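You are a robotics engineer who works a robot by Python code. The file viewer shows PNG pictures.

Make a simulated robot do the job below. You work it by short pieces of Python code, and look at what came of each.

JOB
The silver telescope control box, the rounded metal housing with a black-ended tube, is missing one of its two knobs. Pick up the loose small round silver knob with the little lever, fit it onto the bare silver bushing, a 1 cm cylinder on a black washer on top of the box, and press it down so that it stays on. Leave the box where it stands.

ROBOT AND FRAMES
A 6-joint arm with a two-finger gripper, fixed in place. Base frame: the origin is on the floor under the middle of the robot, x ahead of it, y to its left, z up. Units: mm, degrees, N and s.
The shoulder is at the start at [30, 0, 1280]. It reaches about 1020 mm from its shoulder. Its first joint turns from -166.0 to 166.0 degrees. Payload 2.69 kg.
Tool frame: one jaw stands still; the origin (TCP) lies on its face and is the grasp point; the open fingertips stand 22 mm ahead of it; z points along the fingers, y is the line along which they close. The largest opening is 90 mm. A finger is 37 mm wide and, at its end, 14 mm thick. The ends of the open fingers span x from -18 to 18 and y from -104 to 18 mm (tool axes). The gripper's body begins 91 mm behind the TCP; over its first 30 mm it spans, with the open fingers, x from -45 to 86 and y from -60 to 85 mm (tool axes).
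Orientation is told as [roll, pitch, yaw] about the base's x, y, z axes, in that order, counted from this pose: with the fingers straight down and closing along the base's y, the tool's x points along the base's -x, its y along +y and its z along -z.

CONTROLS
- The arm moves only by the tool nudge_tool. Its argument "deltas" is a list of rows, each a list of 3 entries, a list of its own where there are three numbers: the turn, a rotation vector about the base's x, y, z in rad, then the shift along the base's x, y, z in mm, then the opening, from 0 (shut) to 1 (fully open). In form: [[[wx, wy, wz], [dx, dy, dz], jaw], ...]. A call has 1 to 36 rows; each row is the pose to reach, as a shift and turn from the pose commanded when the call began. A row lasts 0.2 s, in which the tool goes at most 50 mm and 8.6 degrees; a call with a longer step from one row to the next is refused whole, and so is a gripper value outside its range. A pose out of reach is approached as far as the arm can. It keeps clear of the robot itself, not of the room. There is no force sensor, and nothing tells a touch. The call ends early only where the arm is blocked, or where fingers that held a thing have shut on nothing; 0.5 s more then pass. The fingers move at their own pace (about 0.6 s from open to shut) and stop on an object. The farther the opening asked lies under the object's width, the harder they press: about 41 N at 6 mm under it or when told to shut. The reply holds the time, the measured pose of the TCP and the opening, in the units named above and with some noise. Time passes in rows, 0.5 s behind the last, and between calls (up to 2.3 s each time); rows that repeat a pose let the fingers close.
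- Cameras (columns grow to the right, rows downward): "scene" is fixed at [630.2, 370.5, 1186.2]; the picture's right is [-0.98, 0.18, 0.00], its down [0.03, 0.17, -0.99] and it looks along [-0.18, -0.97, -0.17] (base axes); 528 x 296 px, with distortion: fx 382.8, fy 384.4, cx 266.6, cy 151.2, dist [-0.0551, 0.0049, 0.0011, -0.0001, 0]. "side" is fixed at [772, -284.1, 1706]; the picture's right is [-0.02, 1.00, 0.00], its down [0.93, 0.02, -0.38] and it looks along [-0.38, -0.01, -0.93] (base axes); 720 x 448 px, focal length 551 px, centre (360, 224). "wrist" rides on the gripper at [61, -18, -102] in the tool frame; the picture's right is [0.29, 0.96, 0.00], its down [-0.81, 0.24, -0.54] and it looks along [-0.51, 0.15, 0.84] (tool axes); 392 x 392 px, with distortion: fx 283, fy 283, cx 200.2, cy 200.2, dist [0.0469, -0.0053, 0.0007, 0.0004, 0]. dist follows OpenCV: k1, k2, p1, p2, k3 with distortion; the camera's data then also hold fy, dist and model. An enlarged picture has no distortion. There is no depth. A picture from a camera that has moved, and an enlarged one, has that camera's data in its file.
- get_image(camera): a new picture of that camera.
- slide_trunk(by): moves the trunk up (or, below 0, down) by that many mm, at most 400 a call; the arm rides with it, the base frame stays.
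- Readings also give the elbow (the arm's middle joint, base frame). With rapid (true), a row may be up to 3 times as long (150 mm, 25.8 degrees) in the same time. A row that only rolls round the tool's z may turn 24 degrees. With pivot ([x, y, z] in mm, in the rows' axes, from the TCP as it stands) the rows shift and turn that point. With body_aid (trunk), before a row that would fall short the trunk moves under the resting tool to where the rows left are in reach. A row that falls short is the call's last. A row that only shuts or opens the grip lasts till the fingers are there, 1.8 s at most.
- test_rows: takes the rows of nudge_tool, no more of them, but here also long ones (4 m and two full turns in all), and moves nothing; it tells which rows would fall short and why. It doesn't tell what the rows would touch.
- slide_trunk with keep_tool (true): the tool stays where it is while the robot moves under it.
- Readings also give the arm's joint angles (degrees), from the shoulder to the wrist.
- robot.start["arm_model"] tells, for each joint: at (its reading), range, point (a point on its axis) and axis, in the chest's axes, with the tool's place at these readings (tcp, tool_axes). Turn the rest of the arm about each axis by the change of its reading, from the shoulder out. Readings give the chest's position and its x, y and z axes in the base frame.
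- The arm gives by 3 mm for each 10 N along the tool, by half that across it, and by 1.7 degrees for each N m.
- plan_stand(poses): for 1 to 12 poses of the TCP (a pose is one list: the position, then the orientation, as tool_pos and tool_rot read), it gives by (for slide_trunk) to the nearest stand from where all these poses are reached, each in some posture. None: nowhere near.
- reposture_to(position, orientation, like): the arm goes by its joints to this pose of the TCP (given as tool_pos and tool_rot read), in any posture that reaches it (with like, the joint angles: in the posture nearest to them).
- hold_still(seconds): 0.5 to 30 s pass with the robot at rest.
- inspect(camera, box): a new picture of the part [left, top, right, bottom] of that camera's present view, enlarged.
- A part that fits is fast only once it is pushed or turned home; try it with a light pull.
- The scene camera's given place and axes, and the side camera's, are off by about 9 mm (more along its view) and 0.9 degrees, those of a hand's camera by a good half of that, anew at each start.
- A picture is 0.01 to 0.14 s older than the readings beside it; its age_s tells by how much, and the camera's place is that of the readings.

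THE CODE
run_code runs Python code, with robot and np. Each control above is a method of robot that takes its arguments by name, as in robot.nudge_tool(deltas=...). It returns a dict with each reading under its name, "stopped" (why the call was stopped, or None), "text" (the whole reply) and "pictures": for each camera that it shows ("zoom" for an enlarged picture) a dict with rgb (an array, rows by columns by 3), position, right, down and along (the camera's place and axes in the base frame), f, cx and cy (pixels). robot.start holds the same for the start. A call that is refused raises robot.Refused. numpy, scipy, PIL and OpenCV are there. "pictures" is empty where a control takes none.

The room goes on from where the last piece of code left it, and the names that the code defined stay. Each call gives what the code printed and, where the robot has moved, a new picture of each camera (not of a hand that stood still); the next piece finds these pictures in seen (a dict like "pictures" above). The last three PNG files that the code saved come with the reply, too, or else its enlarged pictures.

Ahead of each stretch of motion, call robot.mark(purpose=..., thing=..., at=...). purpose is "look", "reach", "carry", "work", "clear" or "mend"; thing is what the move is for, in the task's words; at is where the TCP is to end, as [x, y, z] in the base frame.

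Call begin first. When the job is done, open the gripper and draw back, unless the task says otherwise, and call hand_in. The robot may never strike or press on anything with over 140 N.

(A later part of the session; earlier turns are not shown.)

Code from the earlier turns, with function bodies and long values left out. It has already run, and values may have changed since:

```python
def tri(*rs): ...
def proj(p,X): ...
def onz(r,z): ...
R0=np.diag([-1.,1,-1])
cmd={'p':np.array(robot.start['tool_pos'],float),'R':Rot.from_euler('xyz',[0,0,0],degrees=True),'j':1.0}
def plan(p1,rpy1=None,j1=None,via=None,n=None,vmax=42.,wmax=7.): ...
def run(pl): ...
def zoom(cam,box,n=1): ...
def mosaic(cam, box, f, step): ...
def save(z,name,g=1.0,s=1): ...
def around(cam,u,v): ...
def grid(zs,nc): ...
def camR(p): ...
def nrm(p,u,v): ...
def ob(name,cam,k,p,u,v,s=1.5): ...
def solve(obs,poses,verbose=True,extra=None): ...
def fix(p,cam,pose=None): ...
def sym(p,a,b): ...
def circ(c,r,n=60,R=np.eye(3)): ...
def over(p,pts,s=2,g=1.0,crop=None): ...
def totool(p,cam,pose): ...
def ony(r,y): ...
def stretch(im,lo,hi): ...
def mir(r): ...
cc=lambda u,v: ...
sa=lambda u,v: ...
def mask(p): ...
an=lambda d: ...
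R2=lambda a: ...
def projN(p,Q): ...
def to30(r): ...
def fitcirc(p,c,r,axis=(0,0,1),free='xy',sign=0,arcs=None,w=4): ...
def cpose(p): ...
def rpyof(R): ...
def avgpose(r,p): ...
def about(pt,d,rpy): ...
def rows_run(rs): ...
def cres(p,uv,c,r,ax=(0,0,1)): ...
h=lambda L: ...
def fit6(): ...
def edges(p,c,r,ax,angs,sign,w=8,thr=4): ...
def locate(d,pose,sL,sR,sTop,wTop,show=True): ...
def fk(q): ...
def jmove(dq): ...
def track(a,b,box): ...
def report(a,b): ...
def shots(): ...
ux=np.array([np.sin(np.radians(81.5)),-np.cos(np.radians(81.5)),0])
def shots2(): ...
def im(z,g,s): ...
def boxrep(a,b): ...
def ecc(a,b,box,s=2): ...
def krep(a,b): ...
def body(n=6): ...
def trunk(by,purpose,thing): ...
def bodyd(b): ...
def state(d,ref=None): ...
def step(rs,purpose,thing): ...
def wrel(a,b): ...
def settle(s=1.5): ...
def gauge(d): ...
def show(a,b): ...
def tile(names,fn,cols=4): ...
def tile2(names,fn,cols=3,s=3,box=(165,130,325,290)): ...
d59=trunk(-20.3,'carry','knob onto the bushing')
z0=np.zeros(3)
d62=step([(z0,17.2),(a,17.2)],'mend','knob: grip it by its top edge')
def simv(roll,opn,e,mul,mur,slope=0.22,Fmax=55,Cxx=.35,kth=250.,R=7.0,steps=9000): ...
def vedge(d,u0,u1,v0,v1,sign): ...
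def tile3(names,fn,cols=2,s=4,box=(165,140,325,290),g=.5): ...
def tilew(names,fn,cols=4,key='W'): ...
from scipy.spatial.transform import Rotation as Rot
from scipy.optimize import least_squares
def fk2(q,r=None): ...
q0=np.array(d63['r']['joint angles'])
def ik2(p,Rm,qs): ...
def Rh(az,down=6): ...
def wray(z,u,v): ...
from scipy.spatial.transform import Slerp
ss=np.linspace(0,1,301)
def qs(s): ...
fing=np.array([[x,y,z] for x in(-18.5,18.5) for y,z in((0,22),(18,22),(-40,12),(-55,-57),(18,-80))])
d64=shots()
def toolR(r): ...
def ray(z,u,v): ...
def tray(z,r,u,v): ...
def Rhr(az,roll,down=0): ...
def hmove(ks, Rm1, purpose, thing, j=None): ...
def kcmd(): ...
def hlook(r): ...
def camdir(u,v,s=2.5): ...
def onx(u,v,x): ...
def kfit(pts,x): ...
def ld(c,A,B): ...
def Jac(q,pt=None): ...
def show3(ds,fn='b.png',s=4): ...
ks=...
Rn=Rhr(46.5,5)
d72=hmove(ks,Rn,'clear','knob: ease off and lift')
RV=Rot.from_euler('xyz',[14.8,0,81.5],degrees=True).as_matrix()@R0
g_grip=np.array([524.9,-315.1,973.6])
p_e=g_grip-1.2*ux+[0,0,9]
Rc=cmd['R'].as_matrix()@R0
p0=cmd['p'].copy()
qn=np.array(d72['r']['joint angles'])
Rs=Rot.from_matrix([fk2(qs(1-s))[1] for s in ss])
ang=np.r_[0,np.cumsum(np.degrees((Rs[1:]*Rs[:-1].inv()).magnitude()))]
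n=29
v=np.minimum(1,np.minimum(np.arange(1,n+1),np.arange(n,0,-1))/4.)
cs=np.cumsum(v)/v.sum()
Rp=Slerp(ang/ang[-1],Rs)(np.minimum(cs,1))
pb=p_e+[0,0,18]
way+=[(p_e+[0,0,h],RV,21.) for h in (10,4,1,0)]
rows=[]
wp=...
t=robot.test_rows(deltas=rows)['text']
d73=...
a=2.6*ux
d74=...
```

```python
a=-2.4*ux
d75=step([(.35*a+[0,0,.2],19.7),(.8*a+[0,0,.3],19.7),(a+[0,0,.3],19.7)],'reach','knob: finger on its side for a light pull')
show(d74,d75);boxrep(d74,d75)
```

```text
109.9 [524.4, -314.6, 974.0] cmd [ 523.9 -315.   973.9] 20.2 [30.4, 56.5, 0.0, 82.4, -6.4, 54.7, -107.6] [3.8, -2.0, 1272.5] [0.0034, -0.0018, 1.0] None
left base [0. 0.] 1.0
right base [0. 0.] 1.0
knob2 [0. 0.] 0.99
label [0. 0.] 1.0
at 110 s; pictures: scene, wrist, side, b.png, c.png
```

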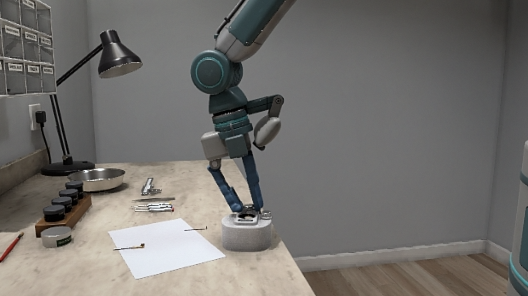

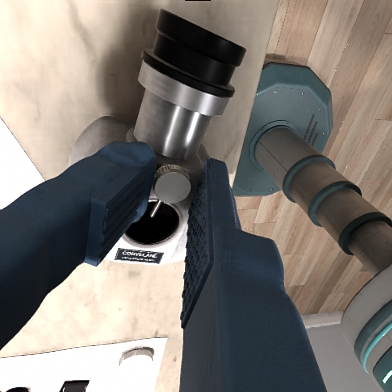

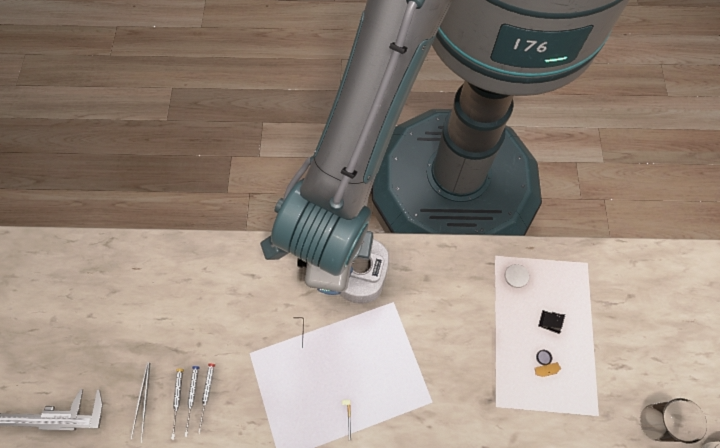

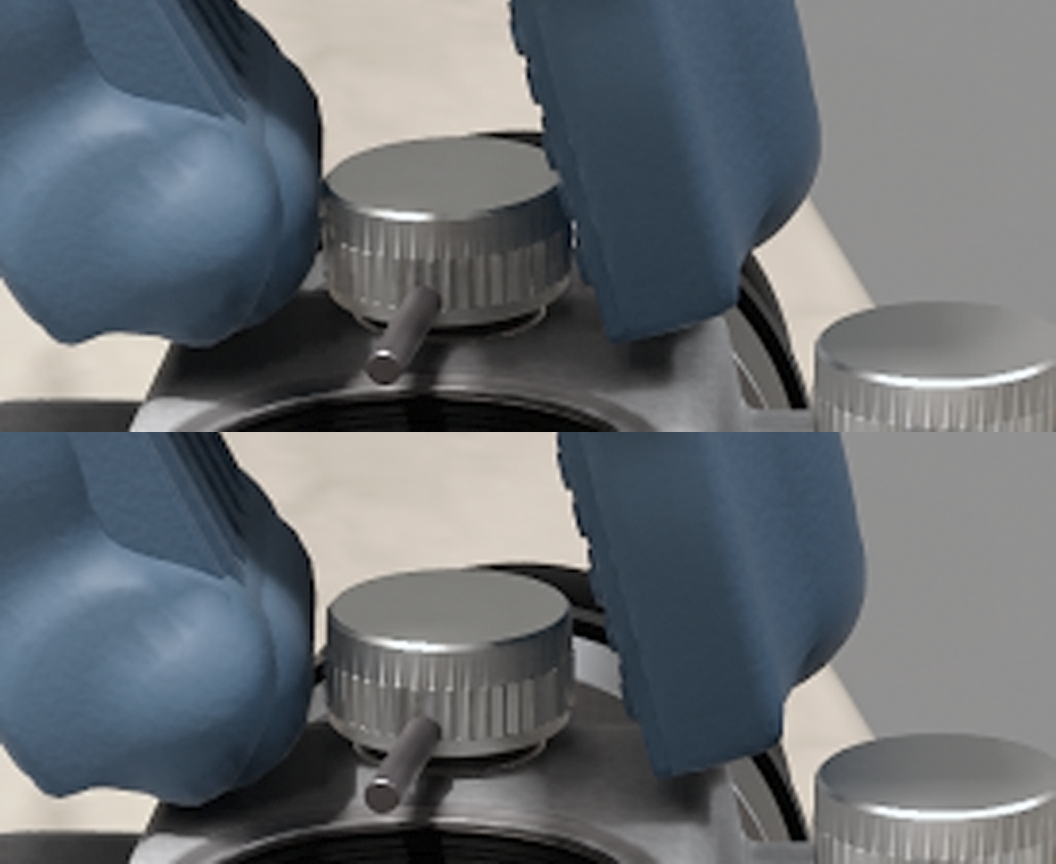

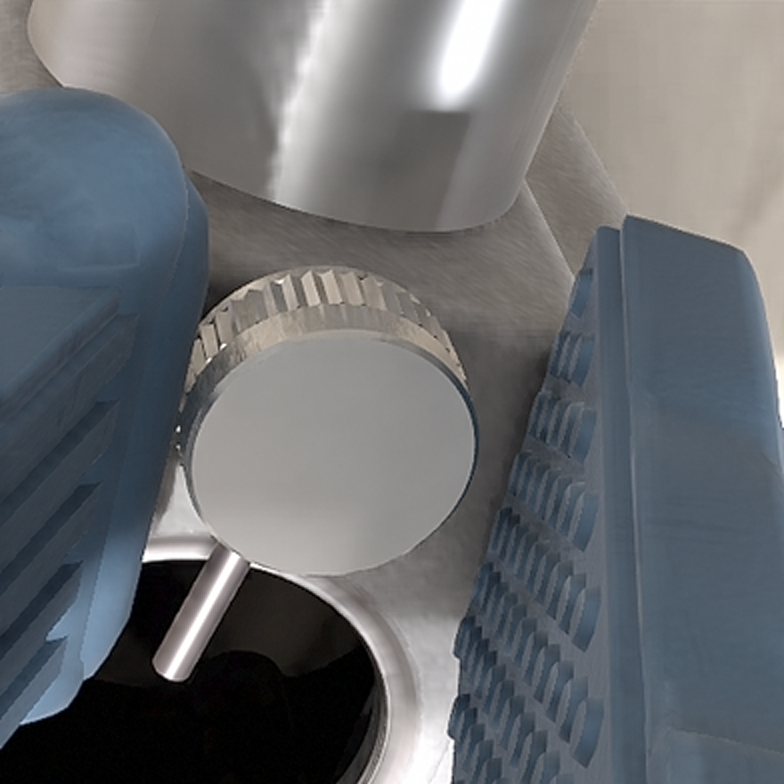

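```python
d76=step([(z0,16.65)],'work','light pull on the knob')
show(d75,d76);boxrep(d75,d76)
try: gauge(d75);gauge(d76)
except Exception as e: print('gauge fail')
```

```text
110.5 [524.8, -314.7, 974.5] cmd [ 523.9 -315.   973.9] 16.8 [30.4, 56.5, 0.0, 82.3, -6.3, 54.9, -107.6] [3.8, -2.0, 1272.5] [0.0035, -0.0018, 1.0] None
left base [0.33 0.  ] 0.97
right base [0.78 0.  ] 0.99
knob2 [0.89 0.11] 0.92
label [0.56 0.  ] 0.97
torso shift [-0.056  0.062 -0.098] [-0.04  0.04  0.02 -0.04] [0.32 0.34] [0.34 0.32] [0.1  0.12]
gauge [-0.032  0.083  1.443] as pull N: from x -0.6, from y -2.8
torso shift [ 0.038 -0.044 -0.118] [-0.04  0.03  0.02 -0.04] [-0.24  0.29] [-0.24  0.28] [-0.29  0.45]
gauge [ 0.062 -0.023  1.422] as pull N: from x 1.2, from y 0.8
at 111 s; pictures: scene, wrist, side, b.png, c.png
```

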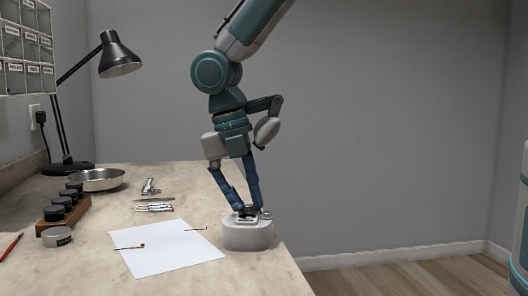

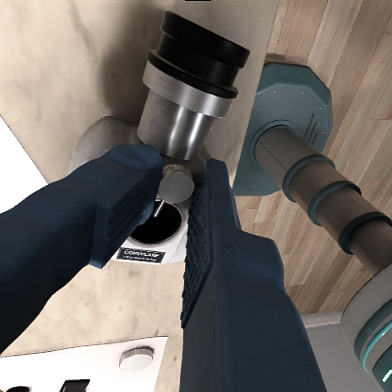

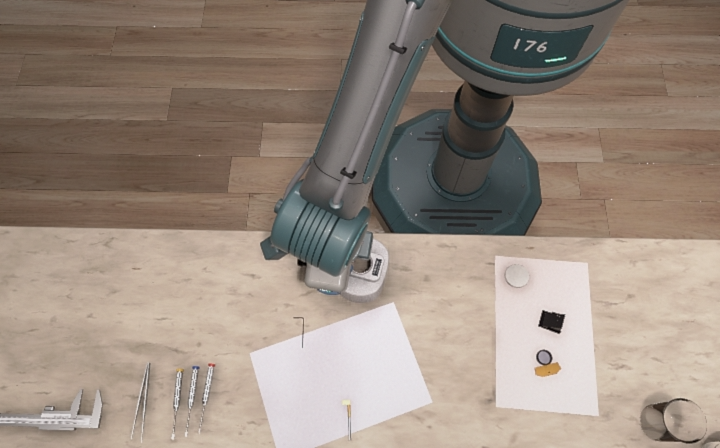

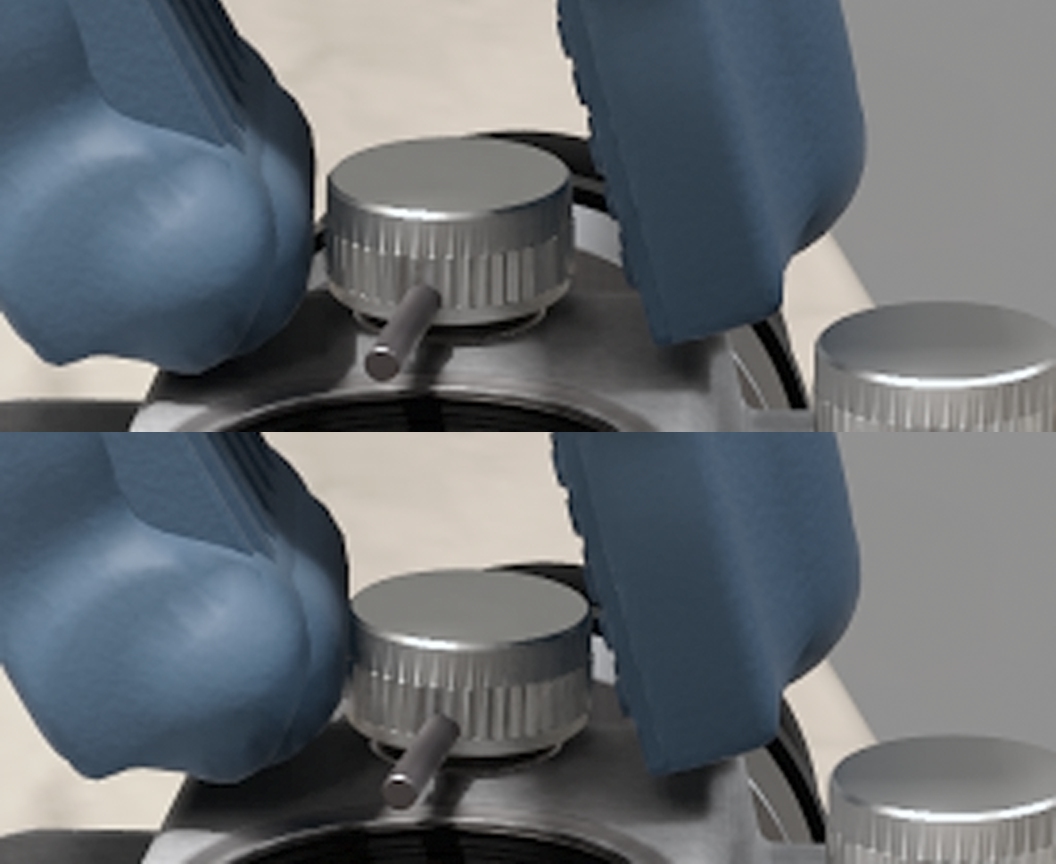

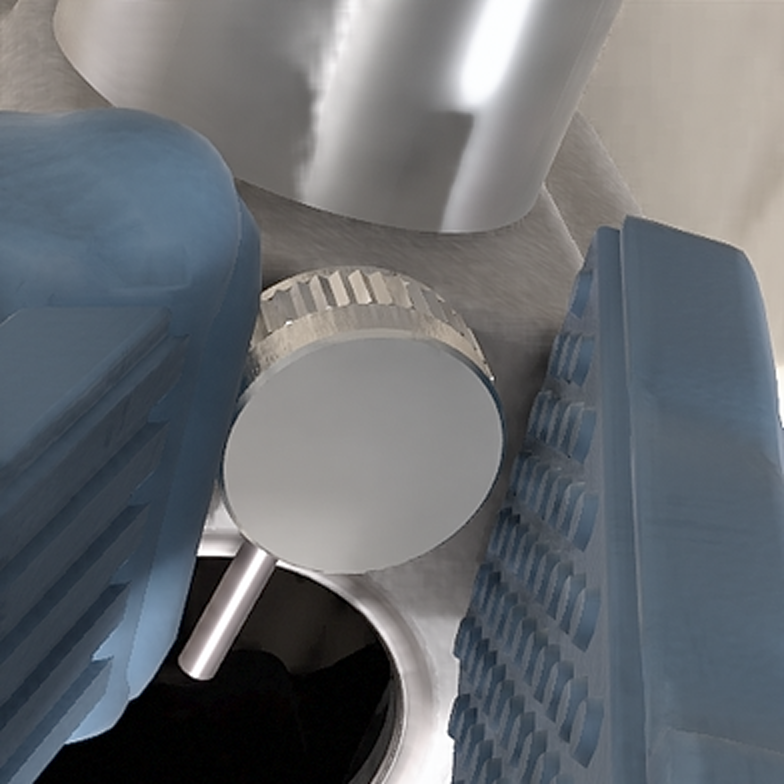

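```python
a=np.array([0.2,0,-1.4])
d77=step([(a,16.65),(a,13.6)],'reach','knob: grip it for a light pull')
show(d76,d77);boxrep(d76,d77)
try: gauge(d77)
except Exception as e: print('gauge fail')
```

```text
111.4 [525.3, -313.6, 973.8] cmd [ 524.1 -315.   972.5] 15.2 [30.2, 56.9, 0.0, 81.9, -6.8, 55.0, -107.1] [3.6, -2.0, 1272.5] [0.0033, -0.0018, 1.0] None
left base [0. 0.] 1.0
right base [0. 0.] 1.0
knob2 [0. 0.] 0.99
label [0. 0.] 0.99
torso shift [-0.144 -0.031 -0.066] [ 0. -0. -0.  0.] [0.27 0.17] [0.27 0.13] [-0.22 -0.27]
gauge [-0.12  -0.01   1.474] as pull N: from x -2.4, from y 0.3
at 111 s; pictures: scene, wrist, side, b.png, c.png
```

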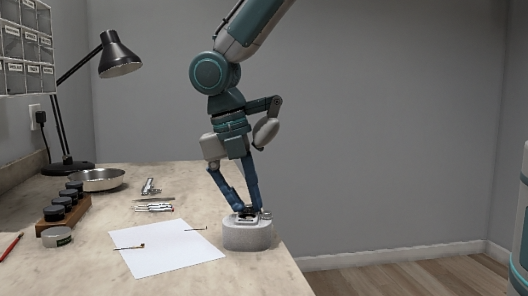

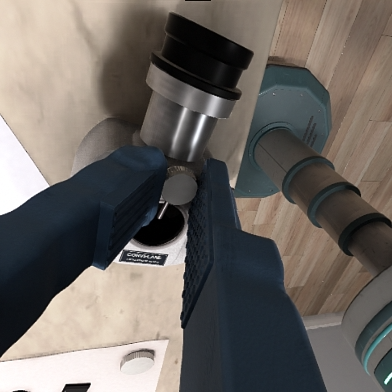

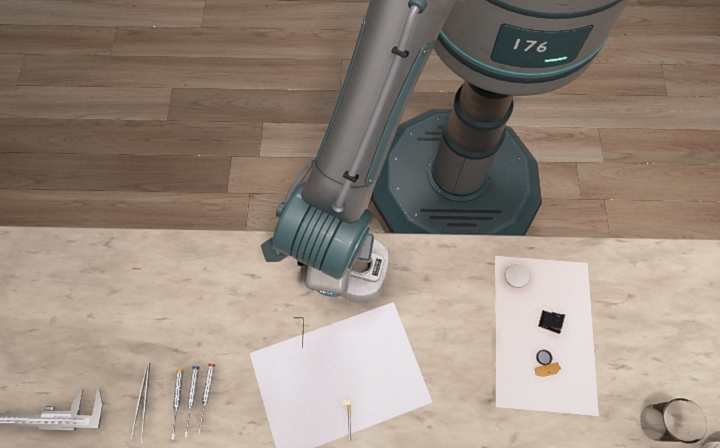

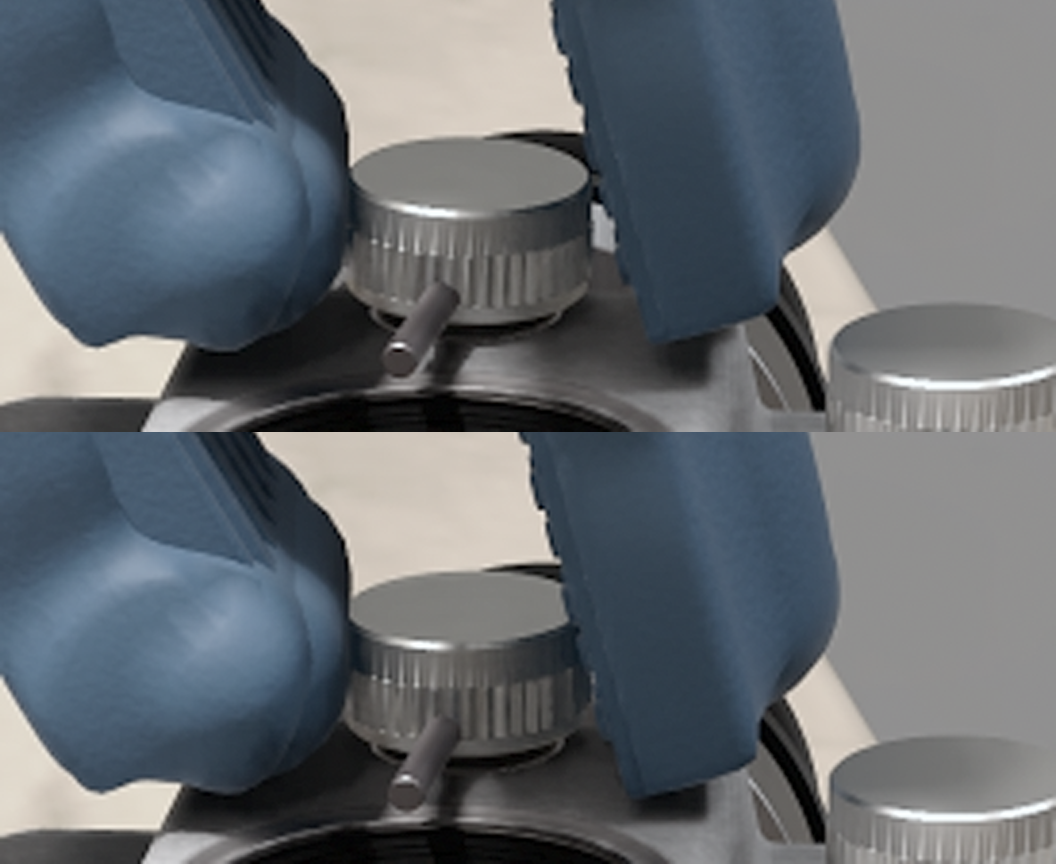

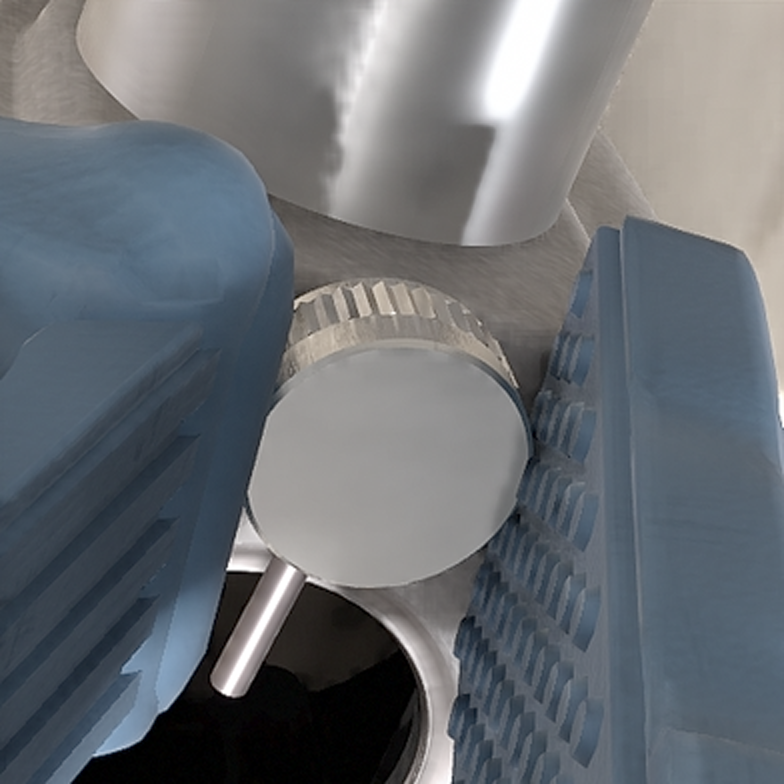

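```python
d78=trunk(1.5,'work','light pull on the knob')
try: gauge(d78)
except Exception as e: print('gauge fail')
show(d77,d78);boxrep(d77,d78)
```

```text
112.2 [524.3, -315.4, 975.6] 14.8 [30.2, 56.6, 0.0, 82.1, -6.8, 55.0, -107.1] [3.8, -2.0, 1272.5] [0.0035, -0.0018, 1.0] None
torso shift [-0.025  0.017 -0.116] [ 0. -0. -0.  0.] [0.07 0.34] [0.07 0.37] [-0.06  0.21]
gauge [-0.001  0.038  1.424] as pull N: from x -0.0, from y -1.3
left base [0.11 0.11] 0.99
right base [0.22 0.11] 0.99
knob2 [0.22 0.11] 0.92
label [0.11 0.11] 0.96
at 112 s; pictures: scene, wrist, side, b.png, c.png
```

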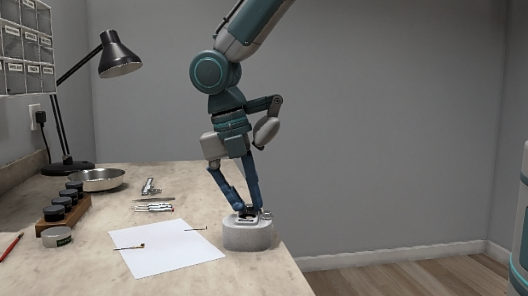

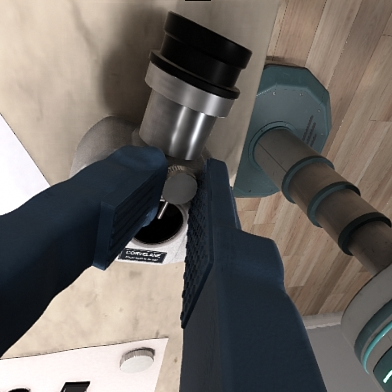

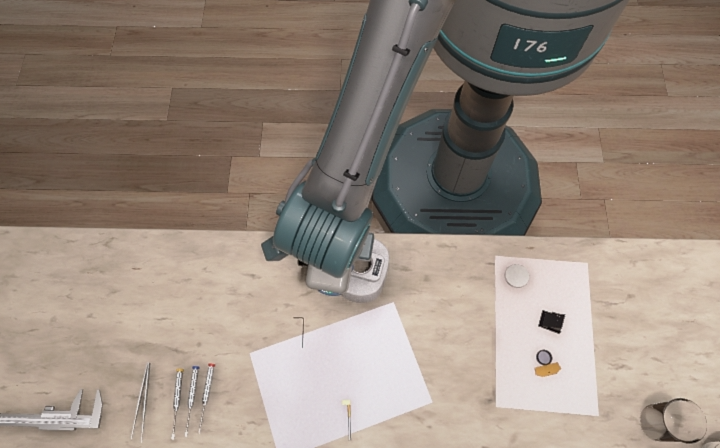

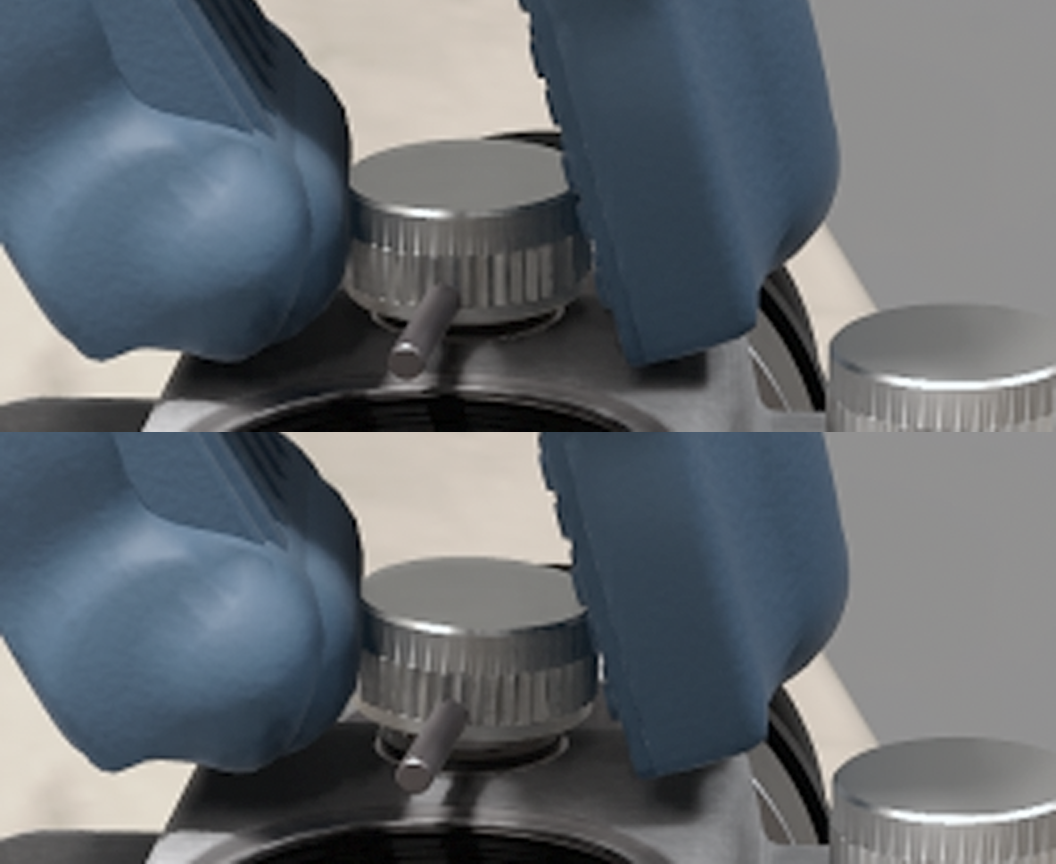

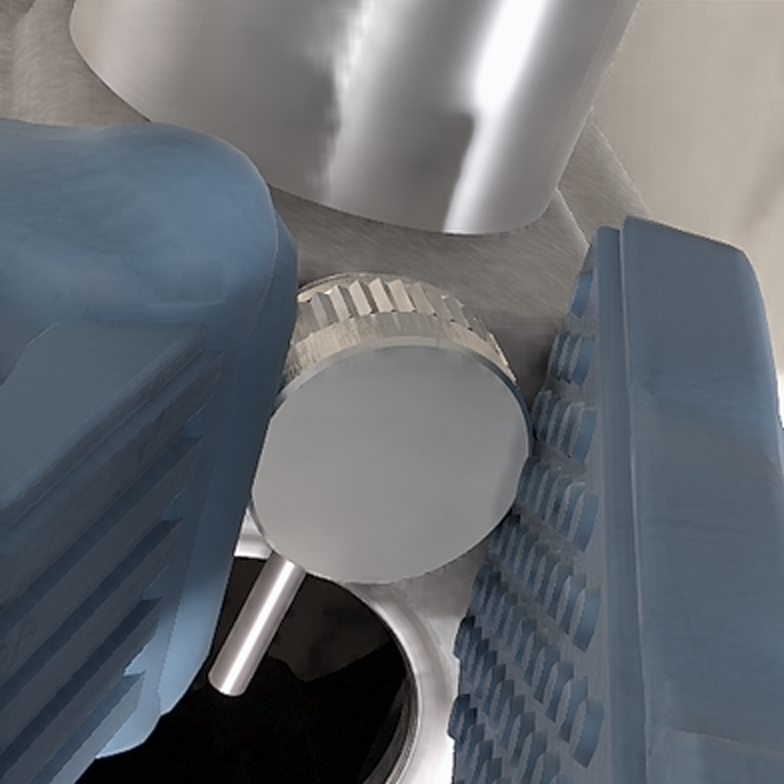

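```python
d79=settle(0.8);gauge(d79)
G=dict(globals())
def inhand(a,b):
    out=[]
    for nm,box in (('knob',(280,370,540,480)),('jaw',(60,60,240,240))):
        try: s,c=ecc(G[a]['W'],G[b]['W'],box);out.append((nm,s.round(2),c))
        except Exception as e: out.append((nm,None))
    print(a,b,*out)
for a,b in [('d24','d25'),('d25','d26'),('d34','d35'),('d41','d42'),('d53','d55'),('d55','d57'),('d57','d58'),('d46b','d47b'),('d77','d78'),('d78','d79')]: inhand(a,b)
tilew(['d24','d25','d26','d34','d35','d55','d57','d77','d78'],'a.png',cols=3)
```

```text
113.0 [524.7, -313.0, 975.1] 14.8 [3.9, -2.0, 1272.5] [0.0035, -0.0019, 1.0]
torso shift [ 0.007  0.051 -0.147] [-0.05  0.04  0.02 -0.05] [0.11 0.49] [0.12 0.47] [0.02 0.44]
gauge [0.031 0.072 1.394] as pull N: from x 0.6, from y -2.4
d24 d25 ('knob', array([-0.29, -0.16], dtype=float32), 0.991) ('jaw', array([0.01, 0.08], dtype=float32), 0.999)
d25 d26 ('knob', array([ 0.09, -0.09], dtype=float32), 0.979) ('jaw', array([0.16, 0.04], dtype=float32), 0.928)
d34 d35 ('knob', array([-1.3 , -2.64], dtype=float32), 0.942) ('jaw', array([-1.3 , -1.97], dtype=float32), 0.967)
d41 d42 ('knob', array([ 0.07, -0.3 ], dtype=float32), 0.955) ('jaw', array([-0.62, -0.8 ], dtype=float32), 0.993)
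d53 d55 ('knob', array([-1.21, -0.43], dtype=float32), 0.971) ('jaw', array([-2.96, -1.96], dtype=float32), 0.965)
d55 d57 ('knob', array([-0.04, -0.11], dtype=float32), 0.987) ('jaw', array([-0.53, -1.42], dtype=float32), 0.978)
d57 d58 ('knob', array([-0.35, -0.4 ], dtype=float32), 0.709) ('jaw', array([-1.58, -2.69], dtype=float32), 0.206)
d46b d47b ('knob', array([-0.21, -0.25], dtype=float32), 0.974) ('jaw', array([19.25, 39.62], dtype=float32), 0.61)
d77 d78 ('knob', array([-1.03, -2.02], dtype=float32), 0.831) ('jaw', array([ 1.93, -0.87], dtype=float32), 0.938)
d78 d79 ('knob', array([-0.11, -0.22], dtype=float32), 0.988) ('jaw', array([0.99, 2.12], dtype=float32), 0.963)
at 113 s; pictures: scene, wrist, side, a.png
```

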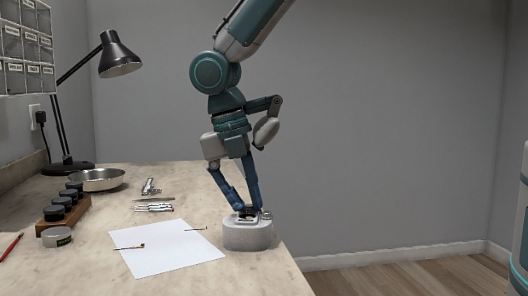

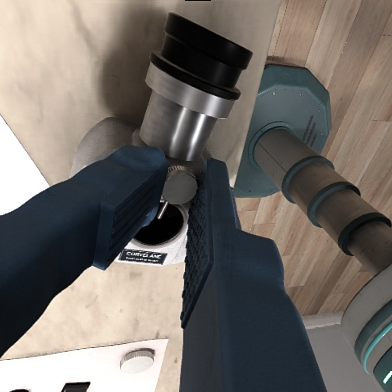

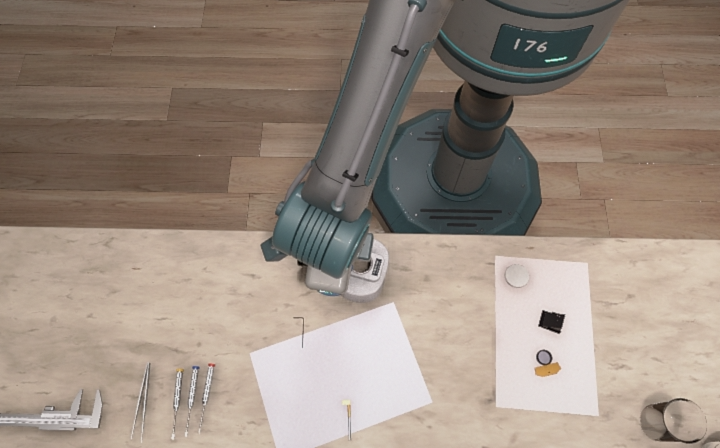

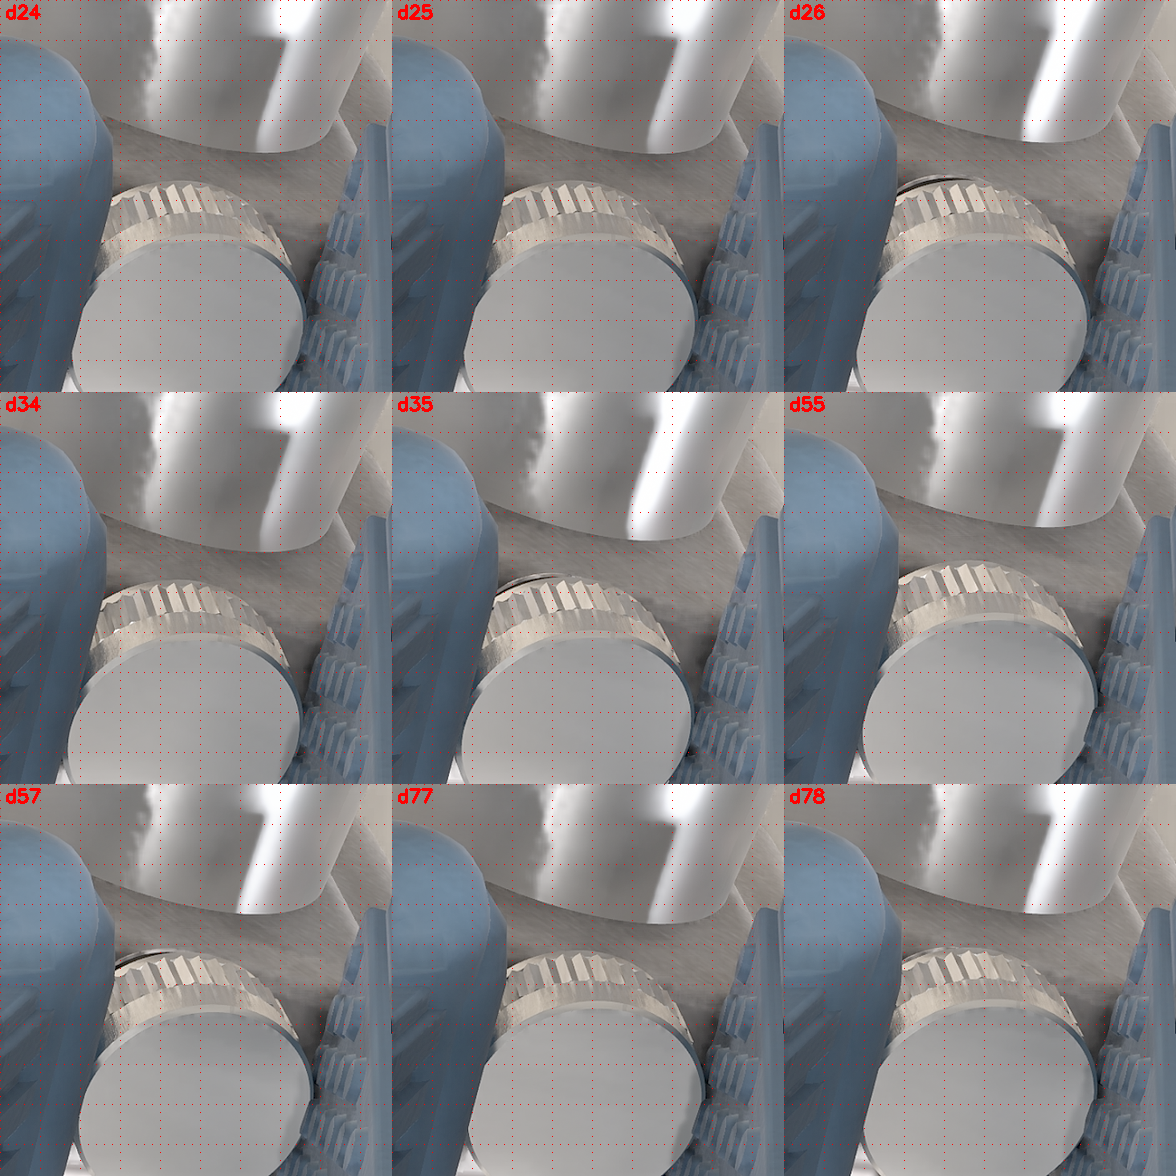

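```python
d80=trunk(30,'mend','knob: lift it clear of the bushing')
z=zoom('scene',[226,174,276,215],4);save(z,'a.png',.7,2);save(d80['w'],'c.png',.7,2)
```

```text
114.1 [525.1, -314.7, 1004.7] 13.4 [30.2, 56.7, 0.0, 82.1, -6.8, 54.9, -107.1] [5.4, -3.8, 1304.6] [0.0036, -0.0019, 1.0] None
at 114 s; pictures: scene, wrist, side, a.png, c.png
```

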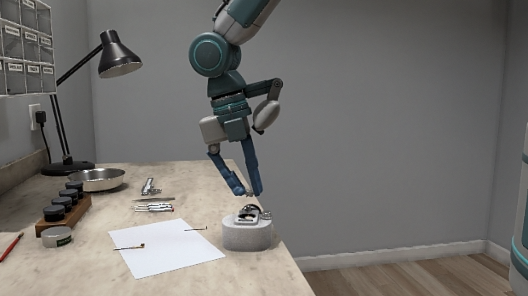

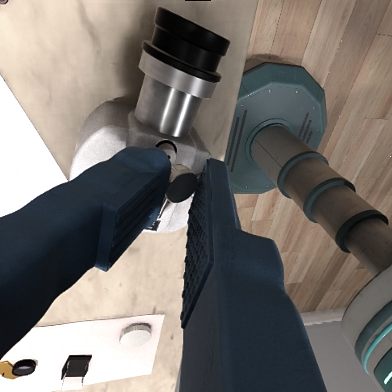

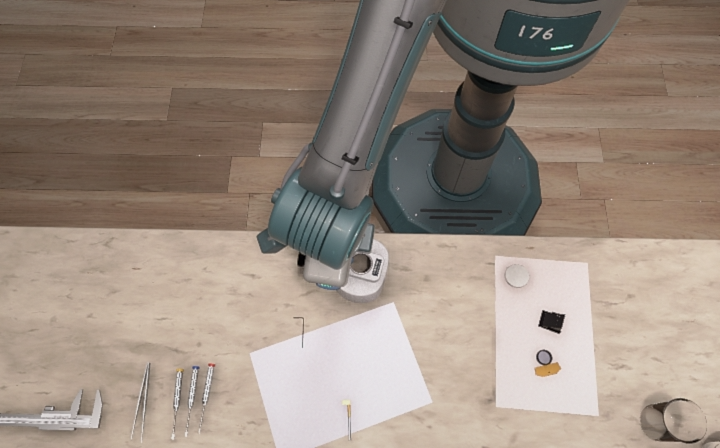

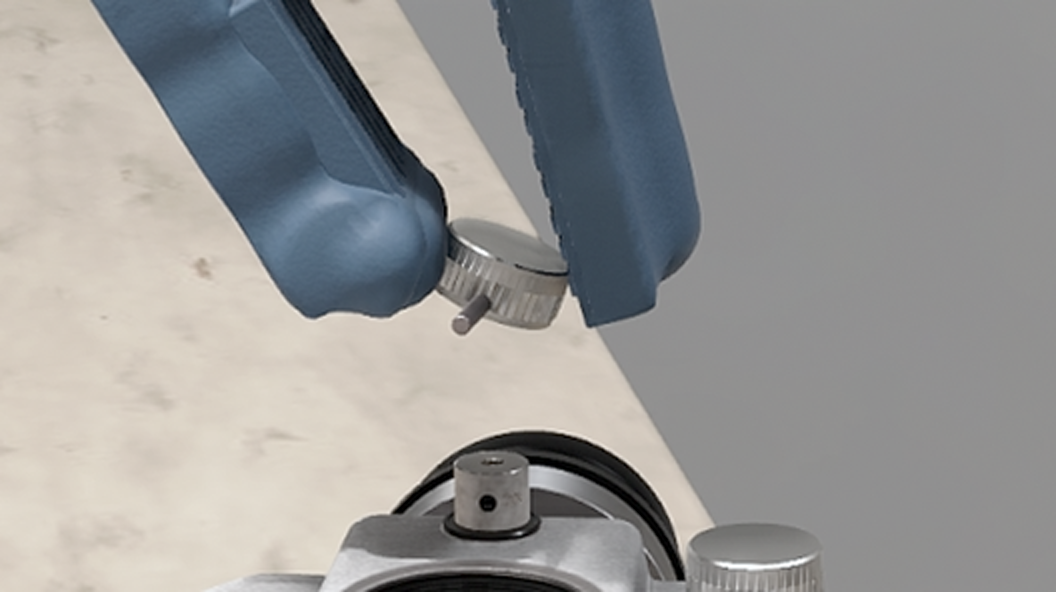

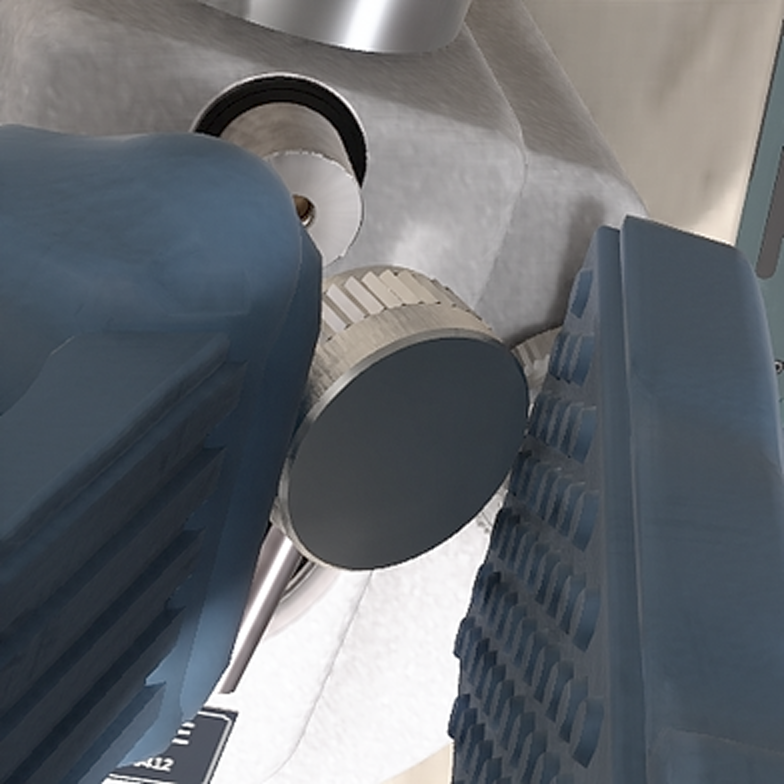

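```python
z2=zoom('scene',[238,183,264,211],6);save(z2,'a.png',.7,3);w2=zoom('wrist',[130,130,230,230],3);save(w2,'c.png',.7,2)
print(robot.get_image(camera='wrist')['text']);print(ecc(d80['w'],w2,(300,260,540,580)),z2['f'],z2['cx'],z2['cy'],z2['rgb'].shape)
```

```text
taken
(array([ 0.00927734, -0.00299072], dtype=float32), 1.0) 4052.3 429.2 -335.2 (296, 528, 3)
at 114 s; pictures: a.png, c.png
```

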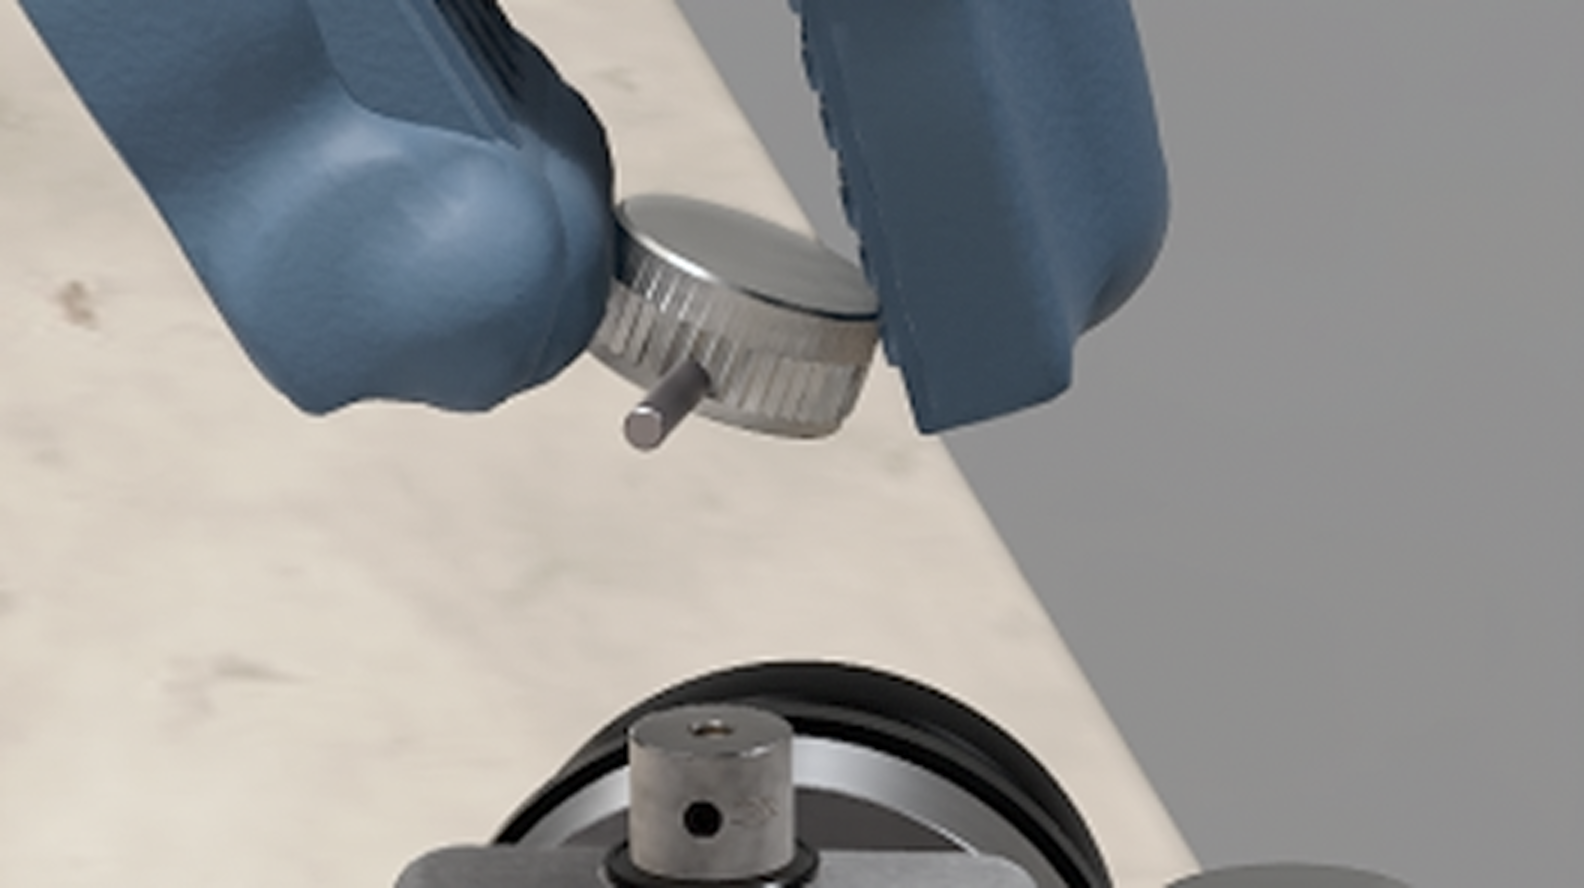

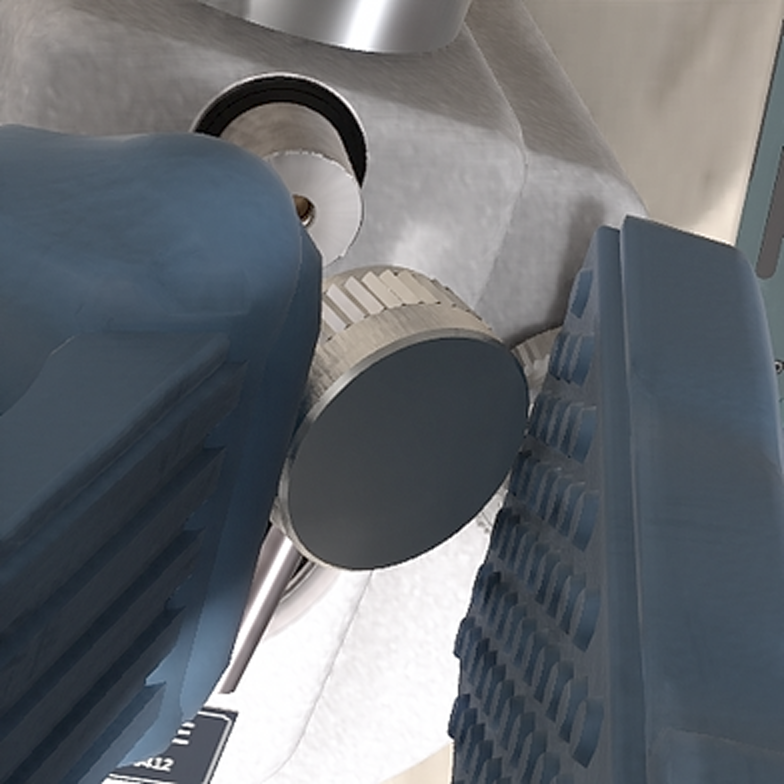

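```python
Rc=cmd['R'].as_matrix()@R0;KB=Rc.T@np.array([6.0,-.9,-23.]);k0=cmd['p']+Rc@KB
R1=Rot.from_euler('xyz',[33.5,0,81.5],degrees=True);w=(R1*cmd['R'].inv()).as_rotvec()
rows=[]
for i in range(1,9):
    s=.5-.5*np.cos(np.pi*min(i/7,1));u=.5-.5*np.cos(np.pi*i/8)
    p=k0+np.array([-.5,-.3,-19.2])*u-Rot.from_rotvec(w*s).as_matrix()@Rc@KB
    rows.append([[float(a) for a in w*s],[float(a) for a in p-cmd['p']],float(cmd['j'])])
t=robot.test_rows(deltas=rows)['text'];print(t)
if 'every row is in reach' in t:
    robot.mark(purpose='mend',thing='knob: bring it level over the bushing',at=[float(v) for v in p])
    r81=run((rows,{'p':p,'R':R1,'j':cmd['j']}))
    d81=shots();d81['r']=r81;d81['w']=zoom('wrist',[130,130,230,230],3);save(d81['S2'],'a.png',.7,2);save(d81['w'],'c.png',.7,2)
```

```text
every row is in reach
t: 115.9
tool_pos: [531.7, -317.2, 986.8]
tool_rot: [33.6, 0.1, 81.4]
opening: 13.4
joint angles: [28.0, 71.4, 0.0, 58.1, -10.8, 82.4, -104.8]
elbow: [383.1, -185.7, 1395.7]
joints allow a turn about the tool's z of: [270.0, -60.0]
trunk travel left (down, up): [-374.0, 166.0]
chest position: [5.8, -3.9, 1304.6]
chest axes: [[1.0, 0.0, -0.0038], [0.0, 1.0, 0.0019], [0.0038, -0.0019, 1.0]]
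stopped None cmd [ 531.22 -316.39  985.53]
at 116 s; pictures: scene, wrist, side, a.png, c.png
```

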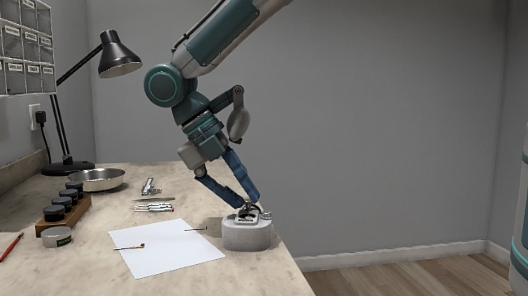

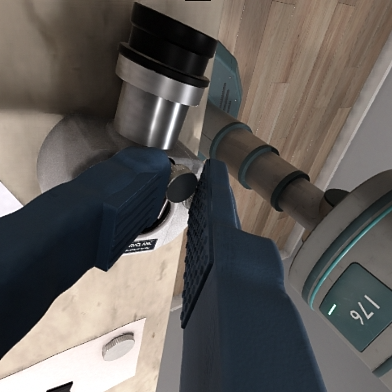

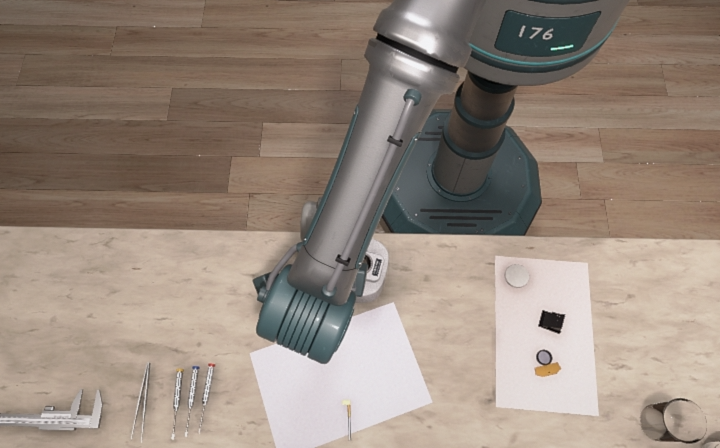

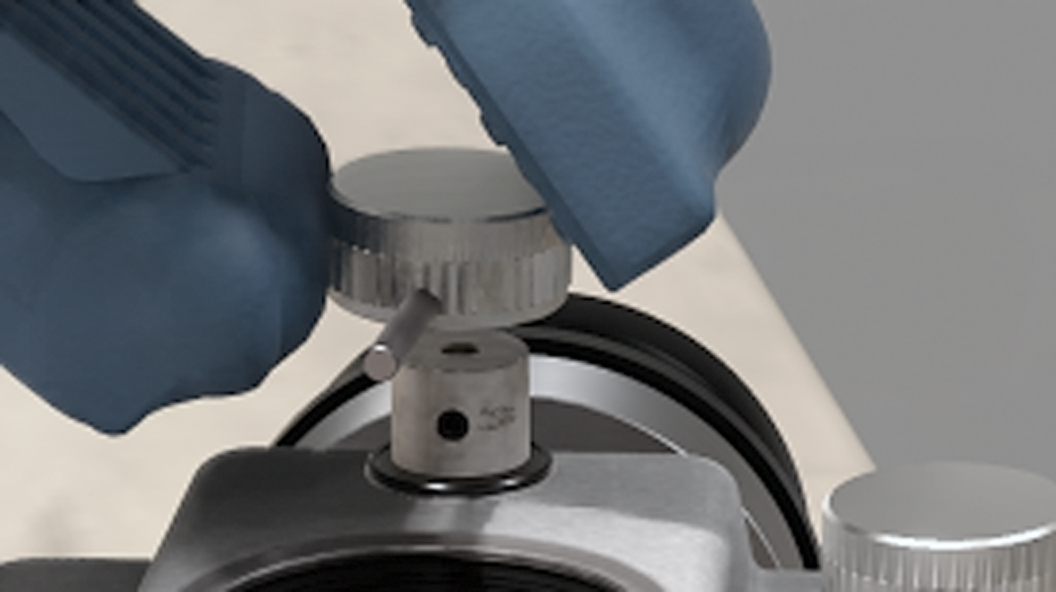

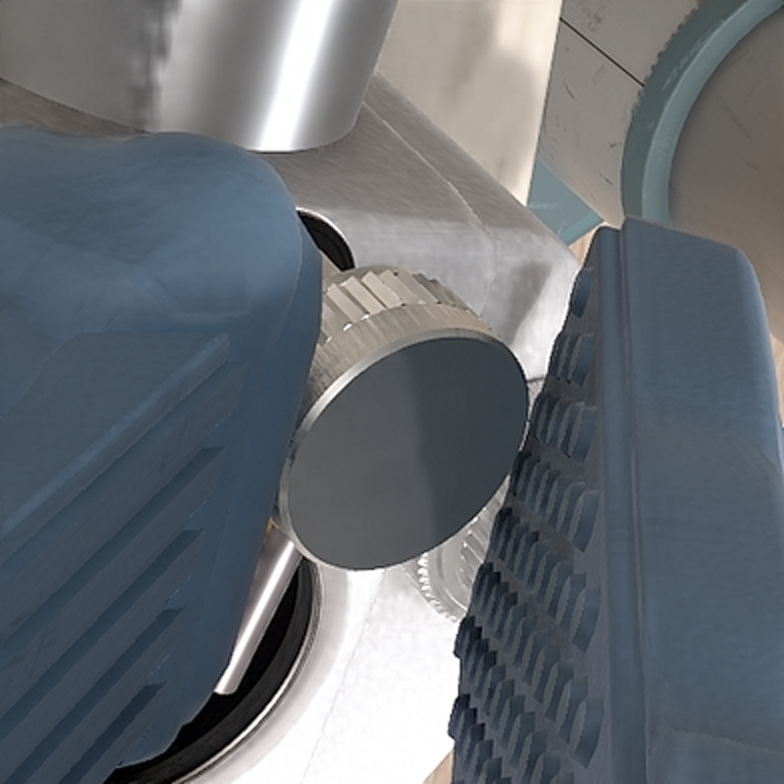

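```python
def kn_off(w,top,ring,drop):
    def circ(pts,h):
        P=[]
        for u,v in pts:
            o,d=ray(w,u/2,v/2);P.append((d*h/-d[2])[:2])
        return np.array(P)
    f=lambda c:np.linalg.norm(circ(top,c[2])-c[:2],axis=1)-8.15
    s=least_squares(f,np.r_[circ(top,105).mean(0),105]).x
    P=circ(ring,s[2]+drop);c=least_squares(lambda c:np.linalg.norm(P-c,axis=1)-6.85,s[:2]).x
    print('height',s[2].round(1),'bushing minus knob',(c-s[:2]).round(2))
top81=[(290,490),(310,420),(370,358),(450,337),(510,362),(527,420),(500,495),(440,550),(365,570),(305,540)]
for drop in (20.3,20.8,21.3): kn_off(d81['w'],top81,[(300,207),(330,220),(348,242),(356,266)],drop)
top58=[(252,480),(275,412),(335,365),(415,352),(490,380),(527,450),(505,525),(445,573),(370,588),(280,555)]
kn_off(d59['w'],top58,[(300,260),(345,252),(390,260),(425,284)],8.55+1.1+4.3)
```

```text
height 87.6 bushing minus knob [-0.6   1.64]
height 87.6 bushing minus knob [-0.91  1.97]
height 87.6 bushing minus knob [-1.22  2.3 ]
height 103.9 bushing minus knob [ 0.68 -0.04]
at 116 s; pictures: none, as the robot has not moved
```

```python
a=np.array([-.45,1.1,0])
d82=step([(.6*a+[0,0,-.5],13.6),(a+[0,0,-1.8],13.6),(a+[0,0,-3.8],13.6),(a+[0,0,-6.2],13.6),(a+[0,0,-7.8],13.6)],'carry','knob onto the bushing')
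save(d82['S2'],'a.png',.7,2);save(d82['w'],'c.png',.7,2);boxrep(d81,d82)
```

```text
117.2 [531.0, -314.7, 978.3] cmd [ 530.8 -315.3  977.7] 13.4 [27.9, 72.1, 0.0, 58.1, -10.8, 81.8, -104.6] [5.2, -2.4, 1304.8] [0.004, -0.002, 1.0] None
left base [0. 0.] 0.99
right base [0.11 0.  ] 1.0
knob2 [0. 0.] 0.96
label [0.   0.11] 0.97
at 117 s; pictures: scene, wrist, side, a.png, c.png
```

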